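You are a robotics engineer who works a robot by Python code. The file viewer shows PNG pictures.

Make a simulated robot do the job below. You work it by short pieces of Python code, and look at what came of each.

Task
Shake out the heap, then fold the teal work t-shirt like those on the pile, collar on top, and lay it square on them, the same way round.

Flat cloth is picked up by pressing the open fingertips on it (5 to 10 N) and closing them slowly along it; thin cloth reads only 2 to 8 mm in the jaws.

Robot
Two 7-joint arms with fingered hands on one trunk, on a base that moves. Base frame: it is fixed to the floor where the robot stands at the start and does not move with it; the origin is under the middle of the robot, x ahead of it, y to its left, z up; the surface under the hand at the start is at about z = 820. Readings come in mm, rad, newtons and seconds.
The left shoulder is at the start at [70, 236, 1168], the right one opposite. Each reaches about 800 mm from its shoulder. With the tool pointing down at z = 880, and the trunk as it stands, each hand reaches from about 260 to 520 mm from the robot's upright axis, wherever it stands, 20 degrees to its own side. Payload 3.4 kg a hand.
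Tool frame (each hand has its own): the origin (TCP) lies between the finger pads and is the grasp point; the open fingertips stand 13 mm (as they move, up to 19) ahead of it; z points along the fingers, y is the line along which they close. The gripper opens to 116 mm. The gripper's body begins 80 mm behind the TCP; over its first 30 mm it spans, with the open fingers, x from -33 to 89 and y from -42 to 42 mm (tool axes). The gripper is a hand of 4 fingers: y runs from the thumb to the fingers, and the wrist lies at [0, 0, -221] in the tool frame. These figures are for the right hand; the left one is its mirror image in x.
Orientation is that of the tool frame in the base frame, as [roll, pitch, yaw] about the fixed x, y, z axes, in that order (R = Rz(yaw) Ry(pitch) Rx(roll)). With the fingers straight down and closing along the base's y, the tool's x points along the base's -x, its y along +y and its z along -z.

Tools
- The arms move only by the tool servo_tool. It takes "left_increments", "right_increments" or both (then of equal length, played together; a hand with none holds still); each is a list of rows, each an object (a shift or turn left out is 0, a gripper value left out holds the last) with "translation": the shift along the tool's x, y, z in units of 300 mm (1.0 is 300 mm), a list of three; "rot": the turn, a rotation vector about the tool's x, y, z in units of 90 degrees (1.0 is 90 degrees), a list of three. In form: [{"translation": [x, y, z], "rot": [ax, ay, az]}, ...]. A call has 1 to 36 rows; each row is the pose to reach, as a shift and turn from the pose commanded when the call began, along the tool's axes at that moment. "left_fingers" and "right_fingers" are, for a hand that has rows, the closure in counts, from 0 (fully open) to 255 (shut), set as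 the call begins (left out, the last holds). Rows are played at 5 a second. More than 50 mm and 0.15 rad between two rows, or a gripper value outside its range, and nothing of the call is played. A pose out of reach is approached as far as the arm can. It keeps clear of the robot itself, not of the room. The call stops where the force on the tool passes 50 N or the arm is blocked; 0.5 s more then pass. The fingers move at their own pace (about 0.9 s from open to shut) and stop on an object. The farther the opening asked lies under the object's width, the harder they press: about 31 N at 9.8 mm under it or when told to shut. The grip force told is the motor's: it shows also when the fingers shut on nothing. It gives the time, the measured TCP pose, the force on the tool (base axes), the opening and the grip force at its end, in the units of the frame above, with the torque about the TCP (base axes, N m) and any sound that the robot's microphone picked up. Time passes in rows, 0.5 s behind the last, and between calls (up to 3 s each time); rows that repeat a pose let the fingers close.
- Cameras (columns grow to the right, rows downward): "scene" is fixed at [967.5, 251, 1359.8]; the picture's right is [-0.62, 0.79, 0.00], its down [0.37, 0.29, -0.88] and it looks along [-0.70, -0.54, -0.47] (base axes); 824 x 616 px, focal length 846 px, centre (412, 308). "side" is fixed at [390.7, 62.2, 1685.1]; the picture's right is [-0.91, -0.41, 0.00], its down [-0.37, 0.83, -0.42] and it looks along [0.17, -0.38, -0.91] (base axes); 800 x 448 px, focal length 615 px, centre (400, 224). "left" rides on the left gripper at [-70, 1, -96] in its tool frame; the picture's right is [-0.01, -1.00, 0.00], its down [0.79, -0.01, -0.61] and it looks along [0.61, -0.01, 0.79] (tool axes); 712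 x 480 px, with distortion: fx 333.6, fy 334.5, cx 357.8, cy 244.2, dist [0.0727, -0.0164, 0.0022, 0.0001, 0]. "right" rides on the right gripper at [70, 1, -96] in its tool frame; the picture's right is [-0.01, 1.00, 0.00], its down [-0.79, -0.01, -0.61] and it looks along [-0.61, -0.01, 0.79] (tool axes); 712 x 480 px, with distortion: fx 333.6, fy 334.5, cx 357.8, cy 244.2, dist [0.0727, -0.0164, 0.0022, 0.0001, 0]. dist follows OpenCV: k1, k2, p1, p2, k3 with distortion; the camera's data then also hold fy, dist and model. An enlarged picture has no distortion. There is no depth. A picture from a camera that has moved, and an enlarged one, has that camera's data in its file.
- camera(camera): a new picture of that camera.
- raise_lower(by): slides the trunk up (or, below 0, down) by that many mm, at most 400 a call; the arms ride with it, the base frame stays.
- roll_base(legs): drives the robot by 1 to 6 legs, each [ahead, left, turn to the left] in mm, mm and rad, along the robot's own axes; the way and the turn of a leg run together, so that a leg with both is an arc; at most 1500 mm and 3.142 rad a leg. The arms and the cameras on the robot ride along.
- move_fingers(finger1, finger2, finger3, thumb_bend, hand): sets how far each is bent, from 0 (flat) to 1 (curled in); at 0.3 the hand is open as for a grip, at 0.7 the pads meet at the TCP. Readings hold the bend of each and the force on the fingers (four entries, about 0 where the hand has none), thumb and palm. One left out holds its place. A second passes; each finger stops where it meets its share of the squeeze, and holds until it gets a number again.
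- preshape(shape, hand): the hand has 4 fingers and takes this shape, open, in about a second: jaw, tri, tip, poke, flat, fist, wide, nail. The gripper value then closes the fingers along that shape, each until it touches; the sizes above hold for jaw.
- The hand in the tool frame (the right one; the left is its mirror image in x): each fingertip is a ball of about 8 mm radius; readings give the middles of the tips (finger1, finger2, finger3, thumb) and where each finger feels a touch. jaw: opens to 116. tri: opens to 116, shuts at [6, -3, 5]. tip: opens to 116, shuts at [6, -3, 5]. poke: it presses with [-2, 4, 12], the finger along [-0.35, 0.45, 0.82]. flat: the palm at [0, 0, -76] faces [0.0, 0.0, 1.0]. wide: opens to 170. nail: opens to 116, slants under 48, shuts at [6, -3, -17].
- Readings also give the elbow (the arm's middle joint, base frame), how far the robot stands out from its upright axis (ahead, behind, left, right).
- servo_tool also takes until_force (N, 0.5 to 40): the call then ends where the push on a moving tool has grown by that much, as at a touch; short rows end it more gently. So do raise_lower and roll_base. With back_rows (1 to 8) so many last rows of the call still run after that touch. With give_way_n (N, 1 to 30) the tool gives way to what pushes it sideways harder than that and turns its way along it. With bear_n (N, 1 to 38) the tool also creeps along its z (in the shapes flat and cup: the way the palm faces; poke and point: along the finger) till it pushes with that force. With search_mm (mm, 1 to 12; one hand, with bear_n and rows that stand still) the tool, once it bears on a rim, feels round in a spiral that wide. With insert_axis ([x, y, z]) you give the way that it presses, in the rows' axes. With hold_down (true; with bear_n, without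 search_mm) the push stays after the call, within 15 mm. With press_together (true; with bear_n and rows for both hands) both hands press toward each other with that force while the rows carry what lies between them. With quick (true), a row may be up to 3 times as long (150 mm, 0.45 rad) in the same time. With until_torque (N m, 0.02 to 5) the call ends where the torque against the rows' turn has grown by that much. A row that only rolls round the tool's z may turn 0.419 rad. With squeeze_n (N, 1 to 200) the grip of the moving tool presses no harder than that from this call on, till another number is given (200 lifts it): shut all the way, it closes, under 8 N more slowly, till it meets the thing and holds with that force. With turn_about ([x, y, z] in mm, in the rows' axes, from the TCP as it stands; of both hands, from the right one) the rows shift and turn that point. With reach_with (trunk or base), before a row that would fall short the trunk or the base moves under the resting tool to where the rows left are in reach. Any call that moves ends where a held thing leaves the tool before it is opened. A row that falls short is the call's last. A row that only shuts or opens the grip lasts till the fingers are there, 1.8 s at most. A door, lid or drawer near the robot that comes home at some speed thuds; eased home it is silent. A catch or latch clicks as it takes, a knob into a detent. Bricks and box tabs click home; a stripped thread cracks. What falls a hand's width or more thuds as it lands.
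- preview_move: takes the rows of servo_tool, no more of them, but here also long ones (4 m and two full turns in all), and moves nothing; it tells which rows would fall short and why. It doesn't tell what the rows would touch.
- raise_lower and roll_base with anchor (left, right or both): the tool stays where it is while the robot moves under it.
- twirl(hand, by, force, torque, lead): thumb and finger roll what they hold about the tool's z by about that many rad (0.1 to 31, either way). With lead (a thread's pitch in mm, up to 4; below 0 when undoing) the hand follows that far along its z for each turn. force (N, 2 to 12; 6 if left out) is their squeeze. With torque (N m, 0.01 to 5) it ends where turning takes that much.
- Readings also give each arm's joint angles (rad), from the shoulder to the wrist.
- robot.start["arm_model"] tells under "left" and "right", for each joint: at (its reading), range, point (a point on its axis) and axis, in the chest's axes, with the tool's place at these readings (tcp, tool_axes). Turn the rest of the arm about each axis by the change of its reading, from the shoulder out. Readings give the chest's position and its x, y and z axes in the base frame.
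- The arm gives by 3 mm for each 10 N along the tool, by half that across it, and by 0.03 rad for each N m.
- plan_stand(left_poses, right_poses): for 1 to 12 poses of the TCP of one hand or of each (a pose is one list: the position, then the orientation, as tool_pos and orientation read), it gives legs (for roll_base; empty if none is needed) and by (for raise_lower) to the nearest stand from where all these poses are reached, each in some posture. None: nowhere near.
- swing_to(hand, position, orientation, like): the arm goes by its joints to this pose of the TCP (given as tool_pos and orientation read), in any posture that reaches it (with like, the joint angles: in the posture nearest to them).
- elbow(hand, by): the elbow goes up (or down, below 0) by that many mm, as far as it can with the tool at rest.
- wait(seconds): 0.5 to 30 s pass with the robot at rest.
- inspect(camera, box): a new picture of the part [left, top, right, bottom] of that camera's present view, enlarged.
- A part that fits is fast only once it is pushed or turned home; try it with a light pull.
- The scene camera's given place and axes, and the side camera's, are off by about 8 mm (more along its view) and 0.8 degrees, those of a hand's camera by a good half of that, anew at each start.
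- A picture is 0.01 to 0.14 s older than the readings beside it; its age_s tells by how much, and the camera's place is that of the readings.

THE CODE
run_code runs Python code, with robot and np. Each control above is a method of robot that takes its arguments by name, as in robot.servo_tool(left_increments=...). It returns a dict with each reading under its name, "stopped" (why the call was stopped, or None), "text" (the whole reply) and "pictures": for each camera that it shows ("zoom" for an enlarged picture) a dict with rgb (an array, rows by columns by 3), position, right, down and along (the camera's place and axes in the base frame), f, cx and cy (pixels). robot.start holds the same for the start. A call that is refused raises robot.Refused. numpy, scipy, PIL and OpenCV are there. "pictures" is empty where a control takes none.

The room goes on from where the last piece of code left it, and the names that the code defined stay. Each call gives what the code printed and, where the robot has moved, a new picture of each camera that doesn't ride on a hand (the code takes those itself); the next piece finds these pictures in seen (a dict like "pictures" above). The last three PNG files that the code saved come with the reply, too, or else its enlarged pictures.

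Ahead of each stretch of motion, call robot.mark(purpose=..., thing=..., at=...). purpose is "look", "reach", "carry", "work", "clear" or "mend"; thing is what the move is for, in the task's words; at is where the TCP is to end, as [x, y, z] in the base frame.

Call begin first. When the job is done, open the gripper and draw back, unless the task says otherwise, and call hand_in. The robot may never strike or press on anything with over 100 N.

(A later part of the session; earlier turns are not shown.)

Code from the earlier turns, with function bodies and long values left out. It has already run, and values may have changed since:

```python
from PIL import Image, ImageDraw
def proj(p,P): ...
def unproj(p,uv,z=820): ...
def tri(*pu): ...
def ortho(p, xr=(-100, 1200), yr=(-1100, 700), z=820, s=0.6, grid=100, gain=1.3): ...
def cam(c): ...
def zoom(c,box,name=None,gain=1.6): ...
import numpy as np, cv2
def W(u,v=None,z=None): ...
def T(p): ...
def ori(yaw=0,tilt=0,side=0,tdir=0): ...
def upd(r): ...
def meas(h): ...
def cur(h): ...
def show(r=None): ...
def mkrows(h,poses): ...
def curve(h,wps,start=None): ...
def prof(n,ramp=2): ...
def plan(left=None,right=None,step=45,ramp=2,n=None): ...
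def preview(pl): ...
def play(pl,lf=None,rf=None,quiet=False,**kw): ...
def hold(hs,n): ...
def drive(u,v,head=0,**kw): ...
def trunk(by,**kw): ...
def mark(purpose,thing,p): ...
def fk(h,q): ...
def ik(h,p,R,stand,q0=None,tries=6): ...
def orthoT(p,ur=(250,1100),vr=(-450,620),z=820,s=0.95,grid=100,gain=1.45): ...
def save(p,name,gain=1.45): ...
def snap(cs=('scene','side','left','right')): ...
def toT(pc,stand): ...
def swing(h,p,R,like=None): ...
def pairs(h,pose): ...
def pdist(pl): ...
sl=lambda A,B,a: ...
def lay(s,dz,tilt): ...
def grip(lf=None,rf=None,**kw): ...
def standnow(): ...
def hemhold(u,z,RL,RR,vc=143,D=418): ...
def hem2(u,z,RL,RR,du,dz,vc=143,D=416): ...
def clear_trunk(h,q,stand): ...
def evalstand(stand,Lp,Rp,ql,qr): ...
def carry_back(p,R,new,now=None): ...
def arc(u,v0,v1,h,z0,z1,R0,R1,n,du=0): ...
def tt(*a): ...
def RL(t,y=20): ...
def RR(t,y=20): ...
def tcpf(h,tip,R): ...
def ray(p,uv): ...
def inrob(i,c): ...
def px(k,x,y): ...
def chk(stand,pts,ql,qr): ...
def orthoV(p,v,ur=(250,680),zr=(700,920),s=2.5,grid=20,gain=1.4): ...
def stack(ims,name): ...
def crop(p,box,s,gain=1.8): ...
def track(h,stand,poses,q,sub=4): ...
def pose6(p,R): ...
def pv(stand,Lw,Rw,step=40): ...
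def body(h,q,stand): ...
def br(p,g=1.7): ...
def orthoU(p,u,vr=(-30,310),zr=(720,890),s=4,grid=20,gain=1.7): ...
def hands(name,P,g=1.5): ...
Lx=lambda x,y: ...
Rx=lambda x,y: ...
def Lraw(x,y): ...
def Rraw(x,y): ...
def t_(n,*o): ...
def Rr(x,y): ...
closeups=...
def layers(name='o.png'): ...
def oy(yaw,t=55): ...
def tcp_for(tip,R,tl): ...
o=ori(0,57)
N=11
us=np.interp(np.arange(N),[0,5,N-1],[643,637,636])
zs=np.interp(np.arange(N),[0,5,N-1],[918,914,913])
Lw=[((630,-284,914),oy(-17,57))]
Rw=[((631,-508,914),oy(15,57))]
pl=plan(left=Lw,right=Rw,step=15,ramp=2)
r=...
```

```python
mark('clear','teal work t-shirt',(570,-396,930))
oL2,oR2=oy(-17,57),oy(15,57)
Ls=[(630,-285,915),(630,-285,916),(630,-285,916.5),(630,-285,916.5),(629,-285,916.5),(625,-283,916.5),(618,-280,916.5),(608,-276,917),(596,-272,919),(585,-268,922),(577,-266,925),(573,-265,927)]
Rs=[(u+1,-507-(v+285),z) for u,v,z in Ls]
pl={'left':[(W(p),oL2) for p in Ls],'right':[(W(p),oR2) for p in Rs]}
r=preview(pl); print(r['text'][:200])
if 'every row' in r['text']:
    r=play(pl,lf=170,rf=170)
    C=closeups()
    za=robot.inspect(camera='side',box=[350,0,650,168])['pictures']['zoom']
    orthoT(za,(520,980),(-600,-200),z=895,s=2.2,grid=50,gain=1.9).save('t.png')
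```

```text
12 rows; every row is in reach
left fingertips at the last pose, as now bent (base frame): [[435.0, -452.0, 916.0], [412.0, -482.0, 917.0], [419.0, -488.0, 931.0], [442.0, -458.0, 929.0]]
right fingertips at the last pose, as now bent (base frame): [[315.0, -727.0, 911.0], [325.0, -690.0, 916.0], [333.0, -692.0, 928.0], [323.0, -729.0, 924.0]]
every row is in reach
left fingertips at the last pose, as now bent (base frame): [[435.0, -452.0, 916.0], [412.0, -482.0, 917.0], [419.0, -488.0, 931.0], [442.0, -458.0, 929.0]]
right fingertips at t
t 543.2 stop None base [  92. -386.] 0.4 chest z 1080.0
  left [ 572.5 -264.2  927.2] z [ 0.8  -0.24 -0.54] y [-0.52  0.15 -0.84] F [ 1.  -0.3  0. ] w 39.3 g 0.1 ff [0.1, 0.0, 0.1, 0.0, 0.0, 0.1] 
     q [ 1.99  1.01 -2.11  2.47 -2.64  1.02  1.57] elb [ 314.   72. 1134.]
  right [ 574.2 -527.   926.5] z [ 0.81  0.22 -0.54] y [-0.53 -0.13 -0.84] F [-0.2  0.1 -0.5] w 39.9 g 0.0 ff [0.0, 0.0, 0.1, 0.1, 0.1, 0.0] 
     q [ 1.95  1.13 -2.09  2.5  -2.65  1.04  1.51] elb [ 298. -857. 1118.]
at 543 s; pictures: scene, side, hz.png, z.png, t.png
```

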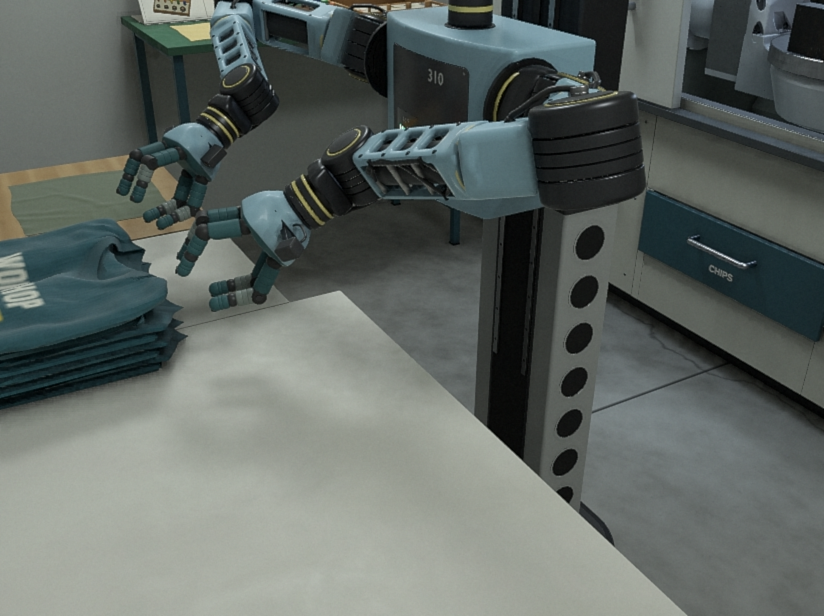

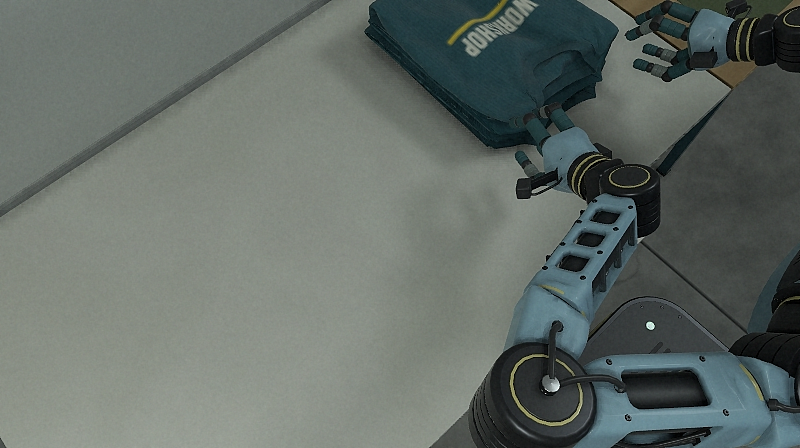

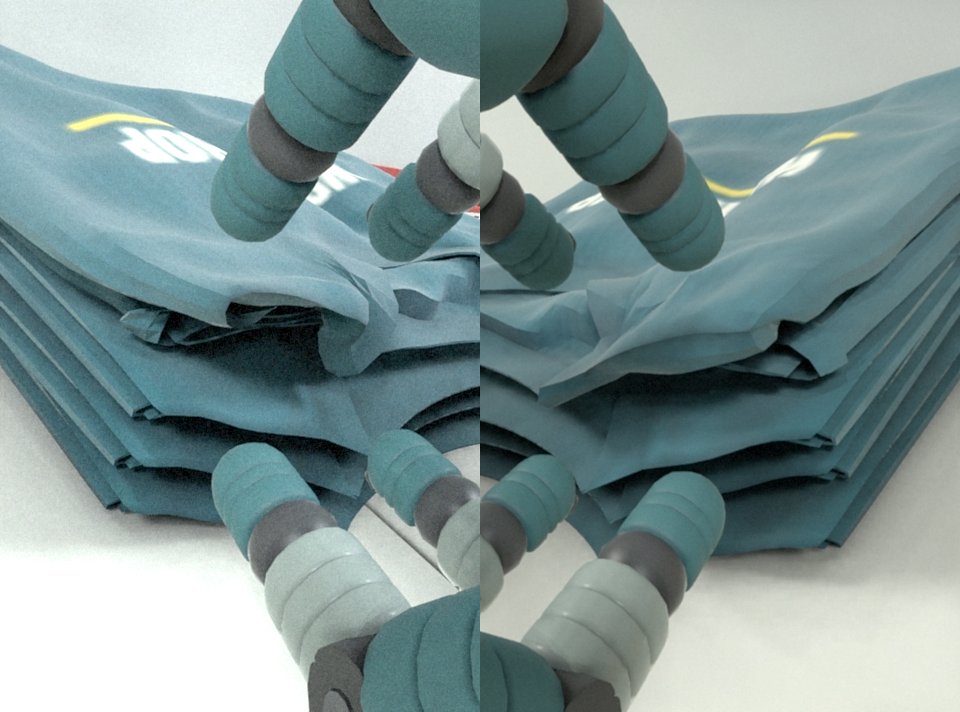

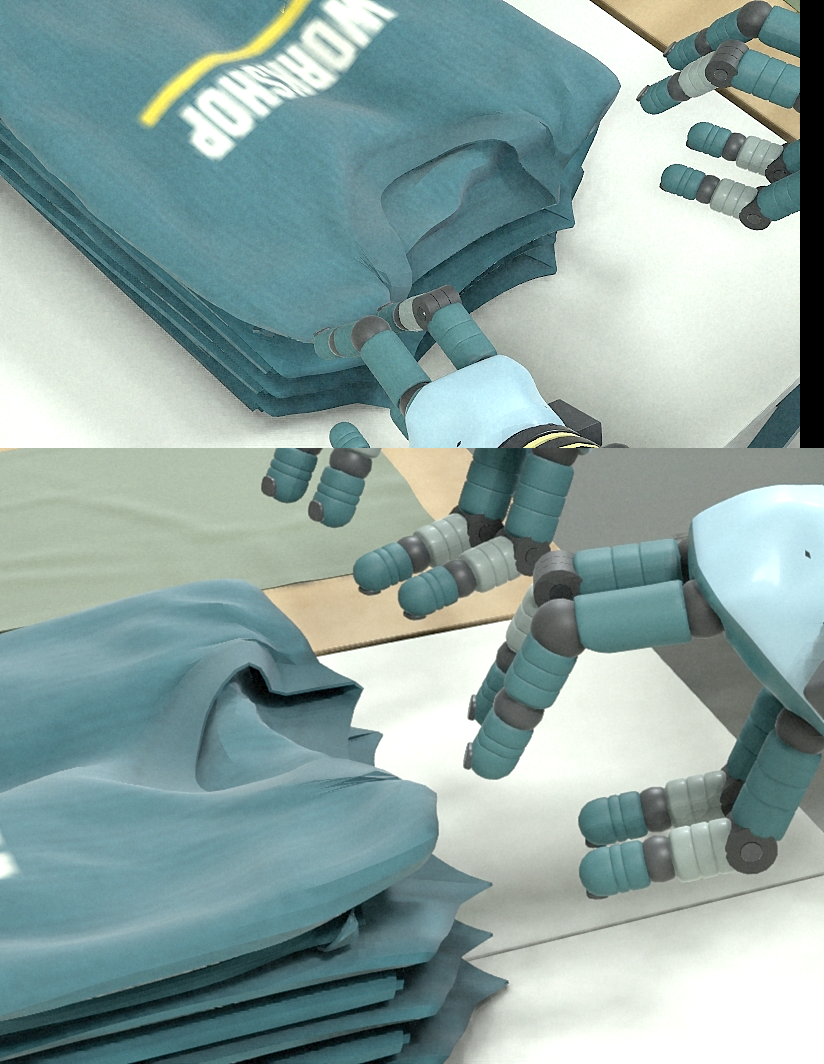

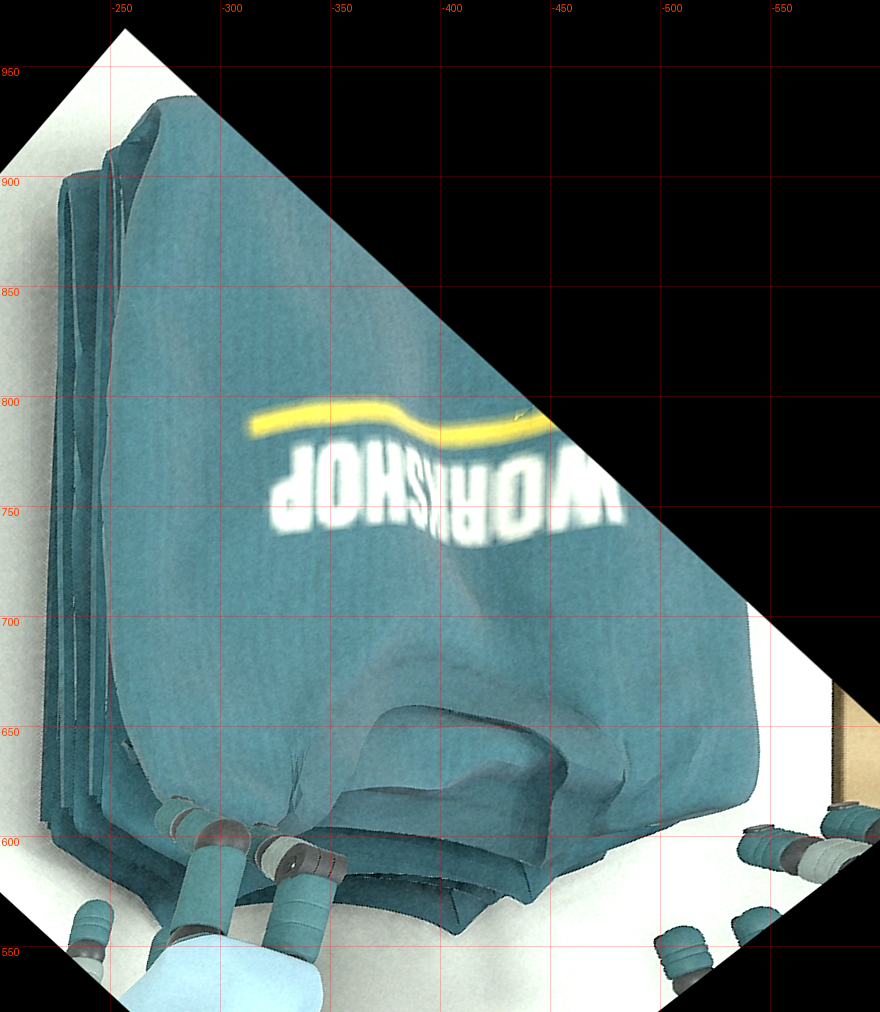

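```python
mark('clear','teal work t-shirt',(370,-396,1010))
Lw=[((568,-255,1010),oy(-17,55))]; Rw=[((569,-537,1010),oy(15,55))]
pl=plan(left=Lw,right=Rw,step=22,ramp=2)
r=preview(pl); print(len(pl['left']),r['text'][:60])
if 'every row' in r['text']:
    r=play(pl,lf=0,rf=0,quiet=True)
    PB=snap()
    r=drive(-110,-386,0.4)
    P=snap()
    hands('h.png',PB,1.7)
    za,zb=layers()
    orthoT(za,(520,980),(-600,-200),z=895,s=2.2,grid=50,gain=1.9).save('t.png')
```

```text
6 rows; every row is in reach
left fingertips at the last pose, as now bent (base frame): [[427.0, -434.0, 985.0], [402.0, -463.0, 986.0], [426.0, -483.0, 1031.0], [451.0, -454.0, 1030.0]]
right fingertips at the last pose, as now bent (base frame): [[298.0, -734.0, 984.0], [305.0, -696.0, 983.0], [335.0, -701.0, 1029.0], [331.0, -738.0, 1029.0]]
6 every row is in reach
left fingertips at the last pose, as n
t 546.9 stop None base [-119. -381.] 0.6 chest z 1080.0
  left [ 364.  -255.1 1011. ] z [ 0.78 -0.24 -0.57] y [-0.55  0.17 -0.82] F [ 0.9 -0.1  0.2] w 116.1 g 0.0 ff [0.0, 0.0, 0.0, 0.0, 0.1, 0.0] 
     q [ 2.24  1.08 -2.    2.47 -2.17  1.03  1.31] elb [  79.   82. 1164.]
  right [ 365.2 -537.6 1010.1] z [ 0.79  0.21 -0.57] y [-0.55 -0.14 -0.82] F [ 0.6  1.  -0.3] w 115.3 g 0.1 ff [0.0, 0.1, 0.1, 0.1, 0.0, 0.1] 
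     q [ 2.2   1.2  -1.96  2.5  -2.19  1.08  1.27] elb [  68. -865. 1144.]
at 547 s; pictures: scene, side, h.png, o.png, t.png
```

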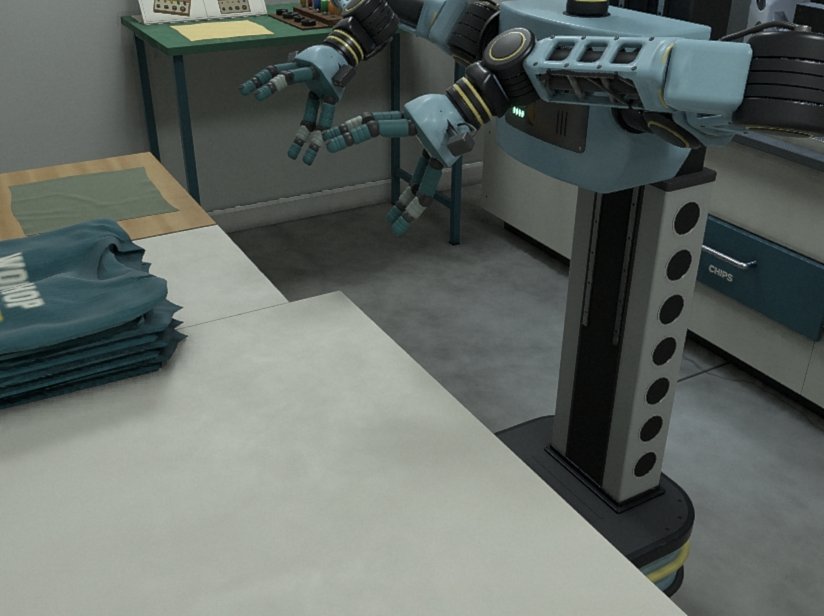

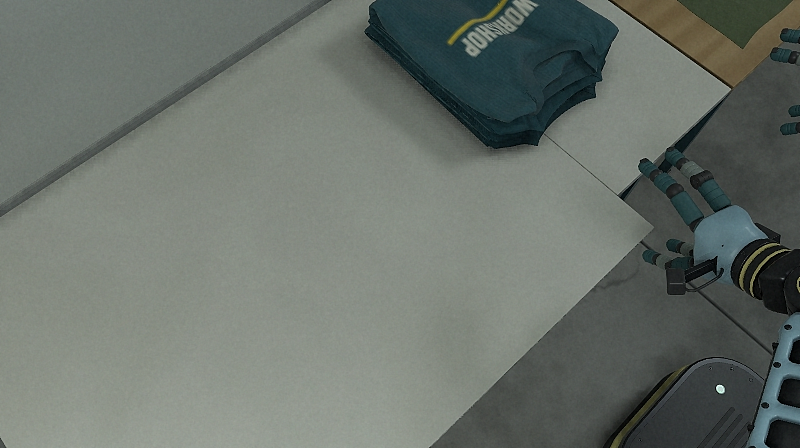

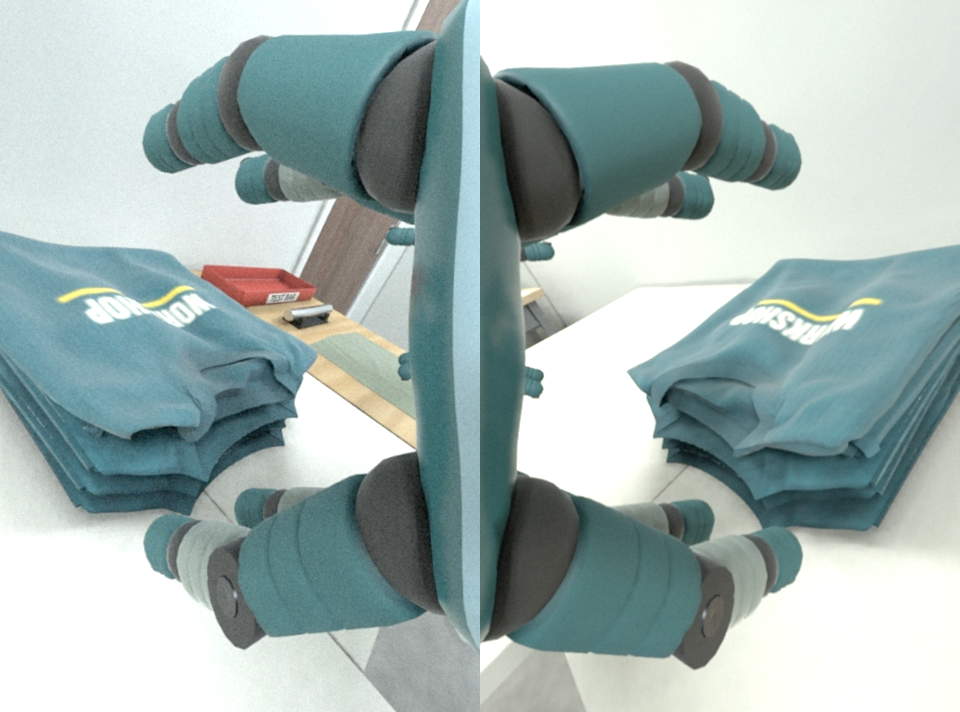

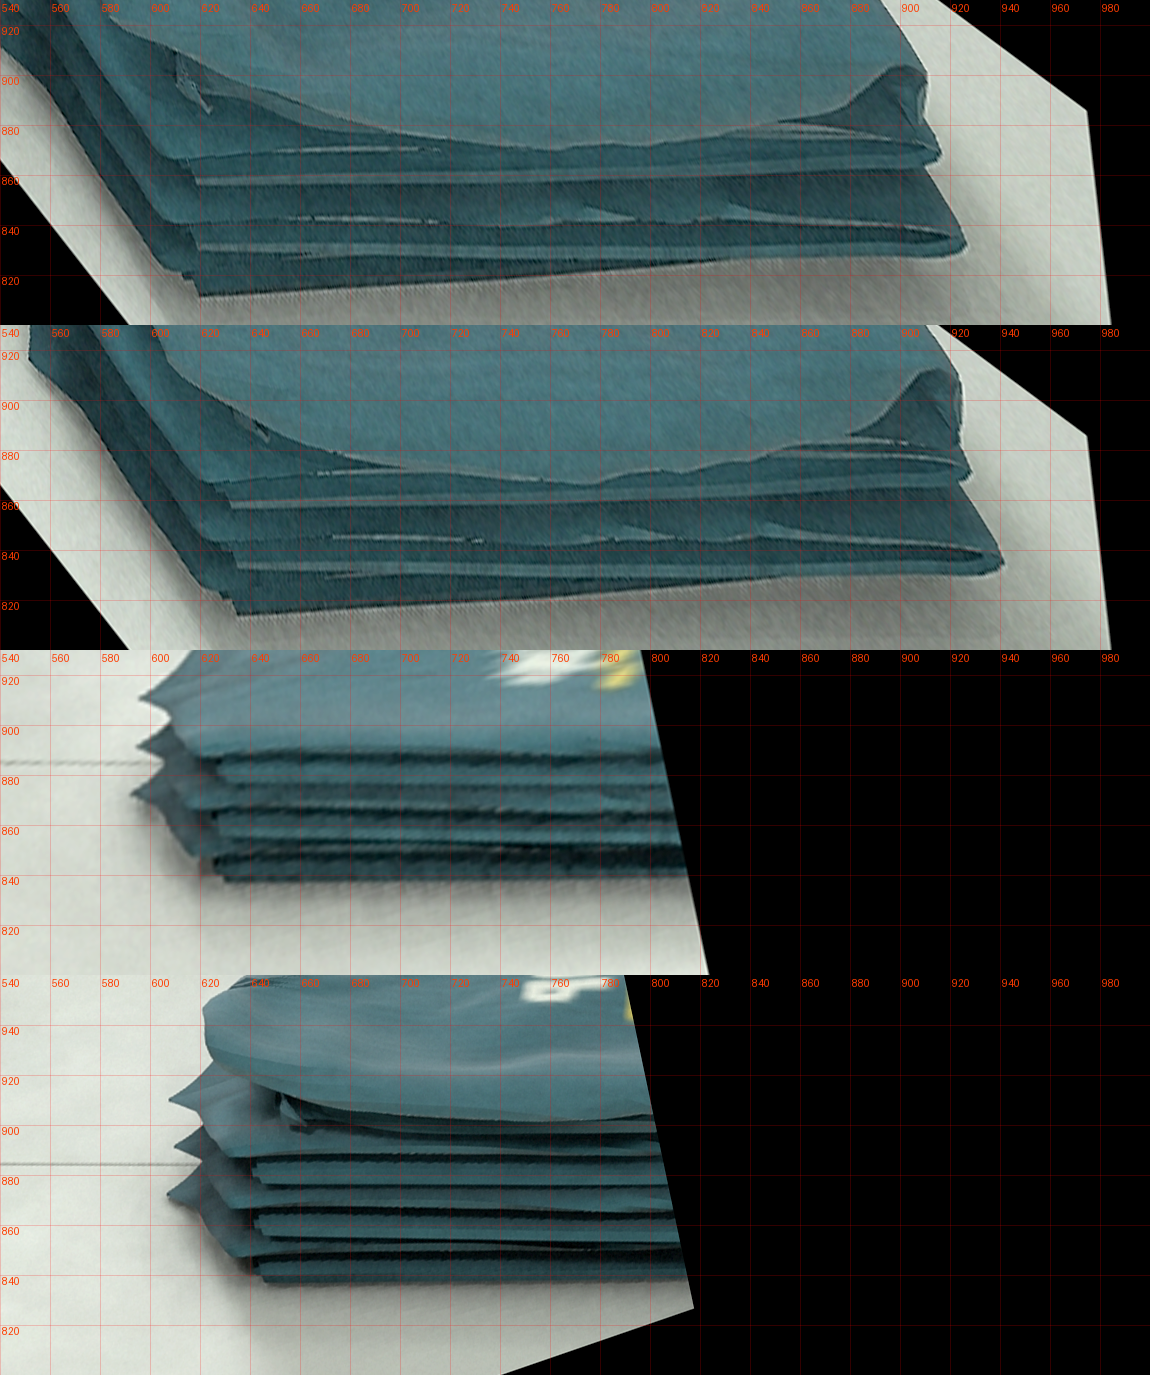

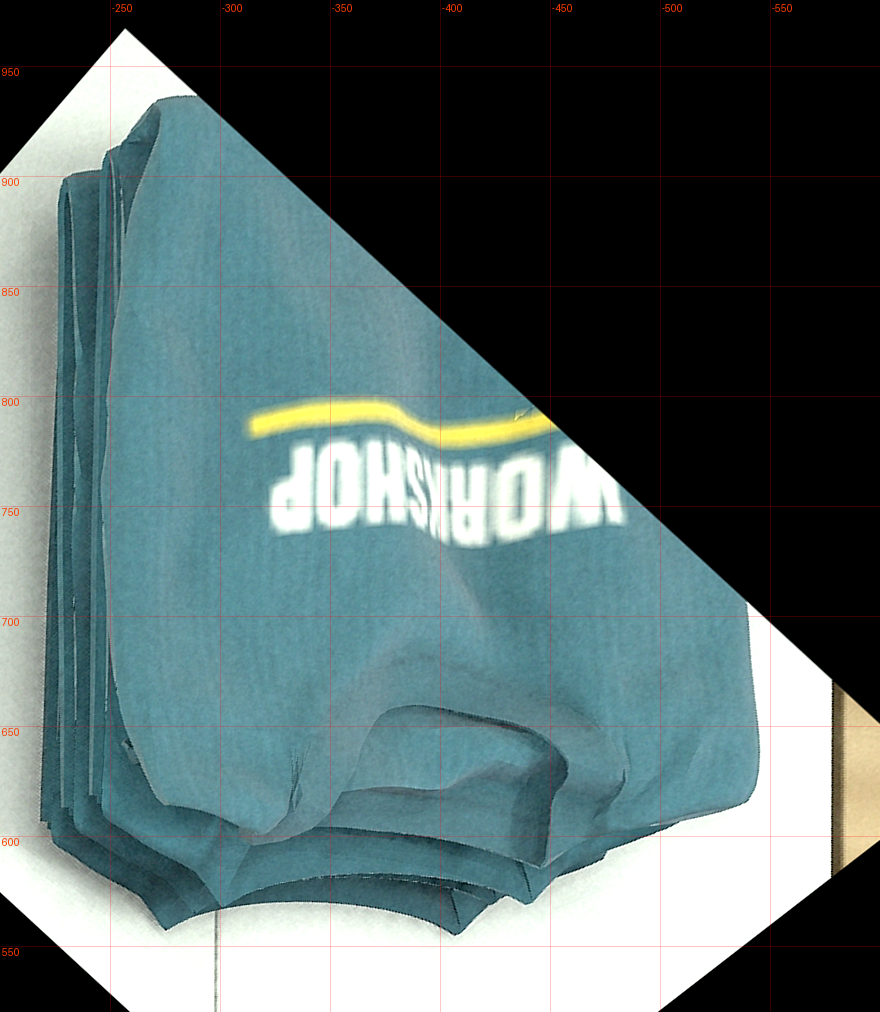

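```python
P=snap(); hands('h.png',P,1.6)
A=orthoT(PB['left'],(540,1000),(-600,-200),z=905,s=1.2,grid=50,gain=1.7)
B=orthoT(PB['right'],(540,1000),(-600,-200),z=905,s=1.2,grid=50,gain=1.6)
M=Image.new('RGB',(A.width*2,A.height));M.paste(A,(0,0));M.paste(B,(A.width,0));M.save('o.png')
```

```text
at 547 s; pictures: h.png, o.png
```

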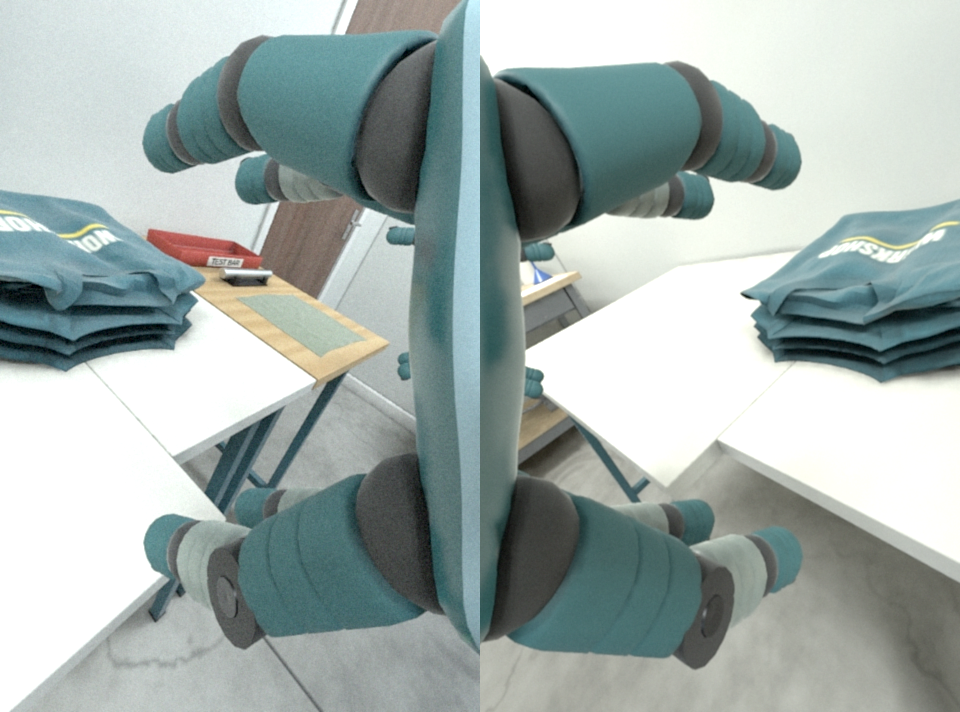

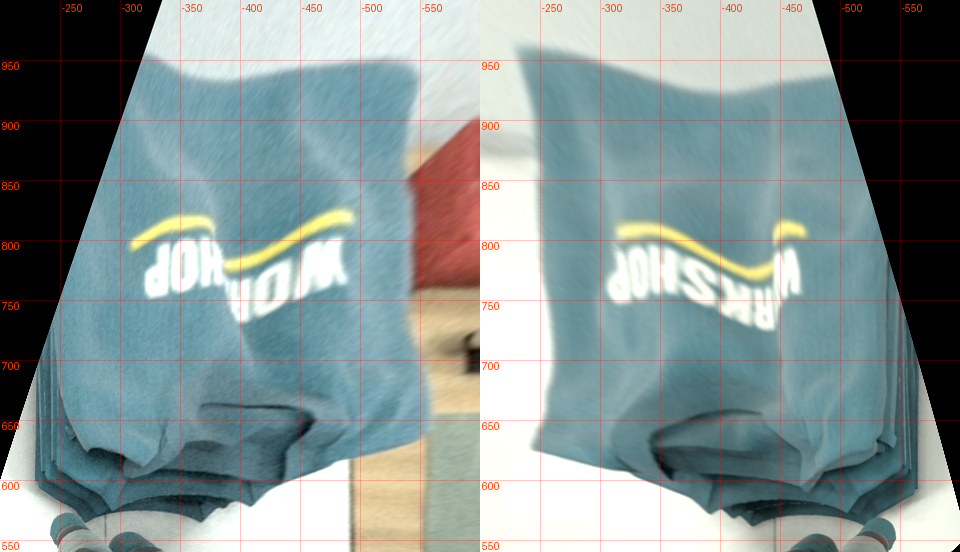

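Request:
hand_in()

```text
Handed in.
```

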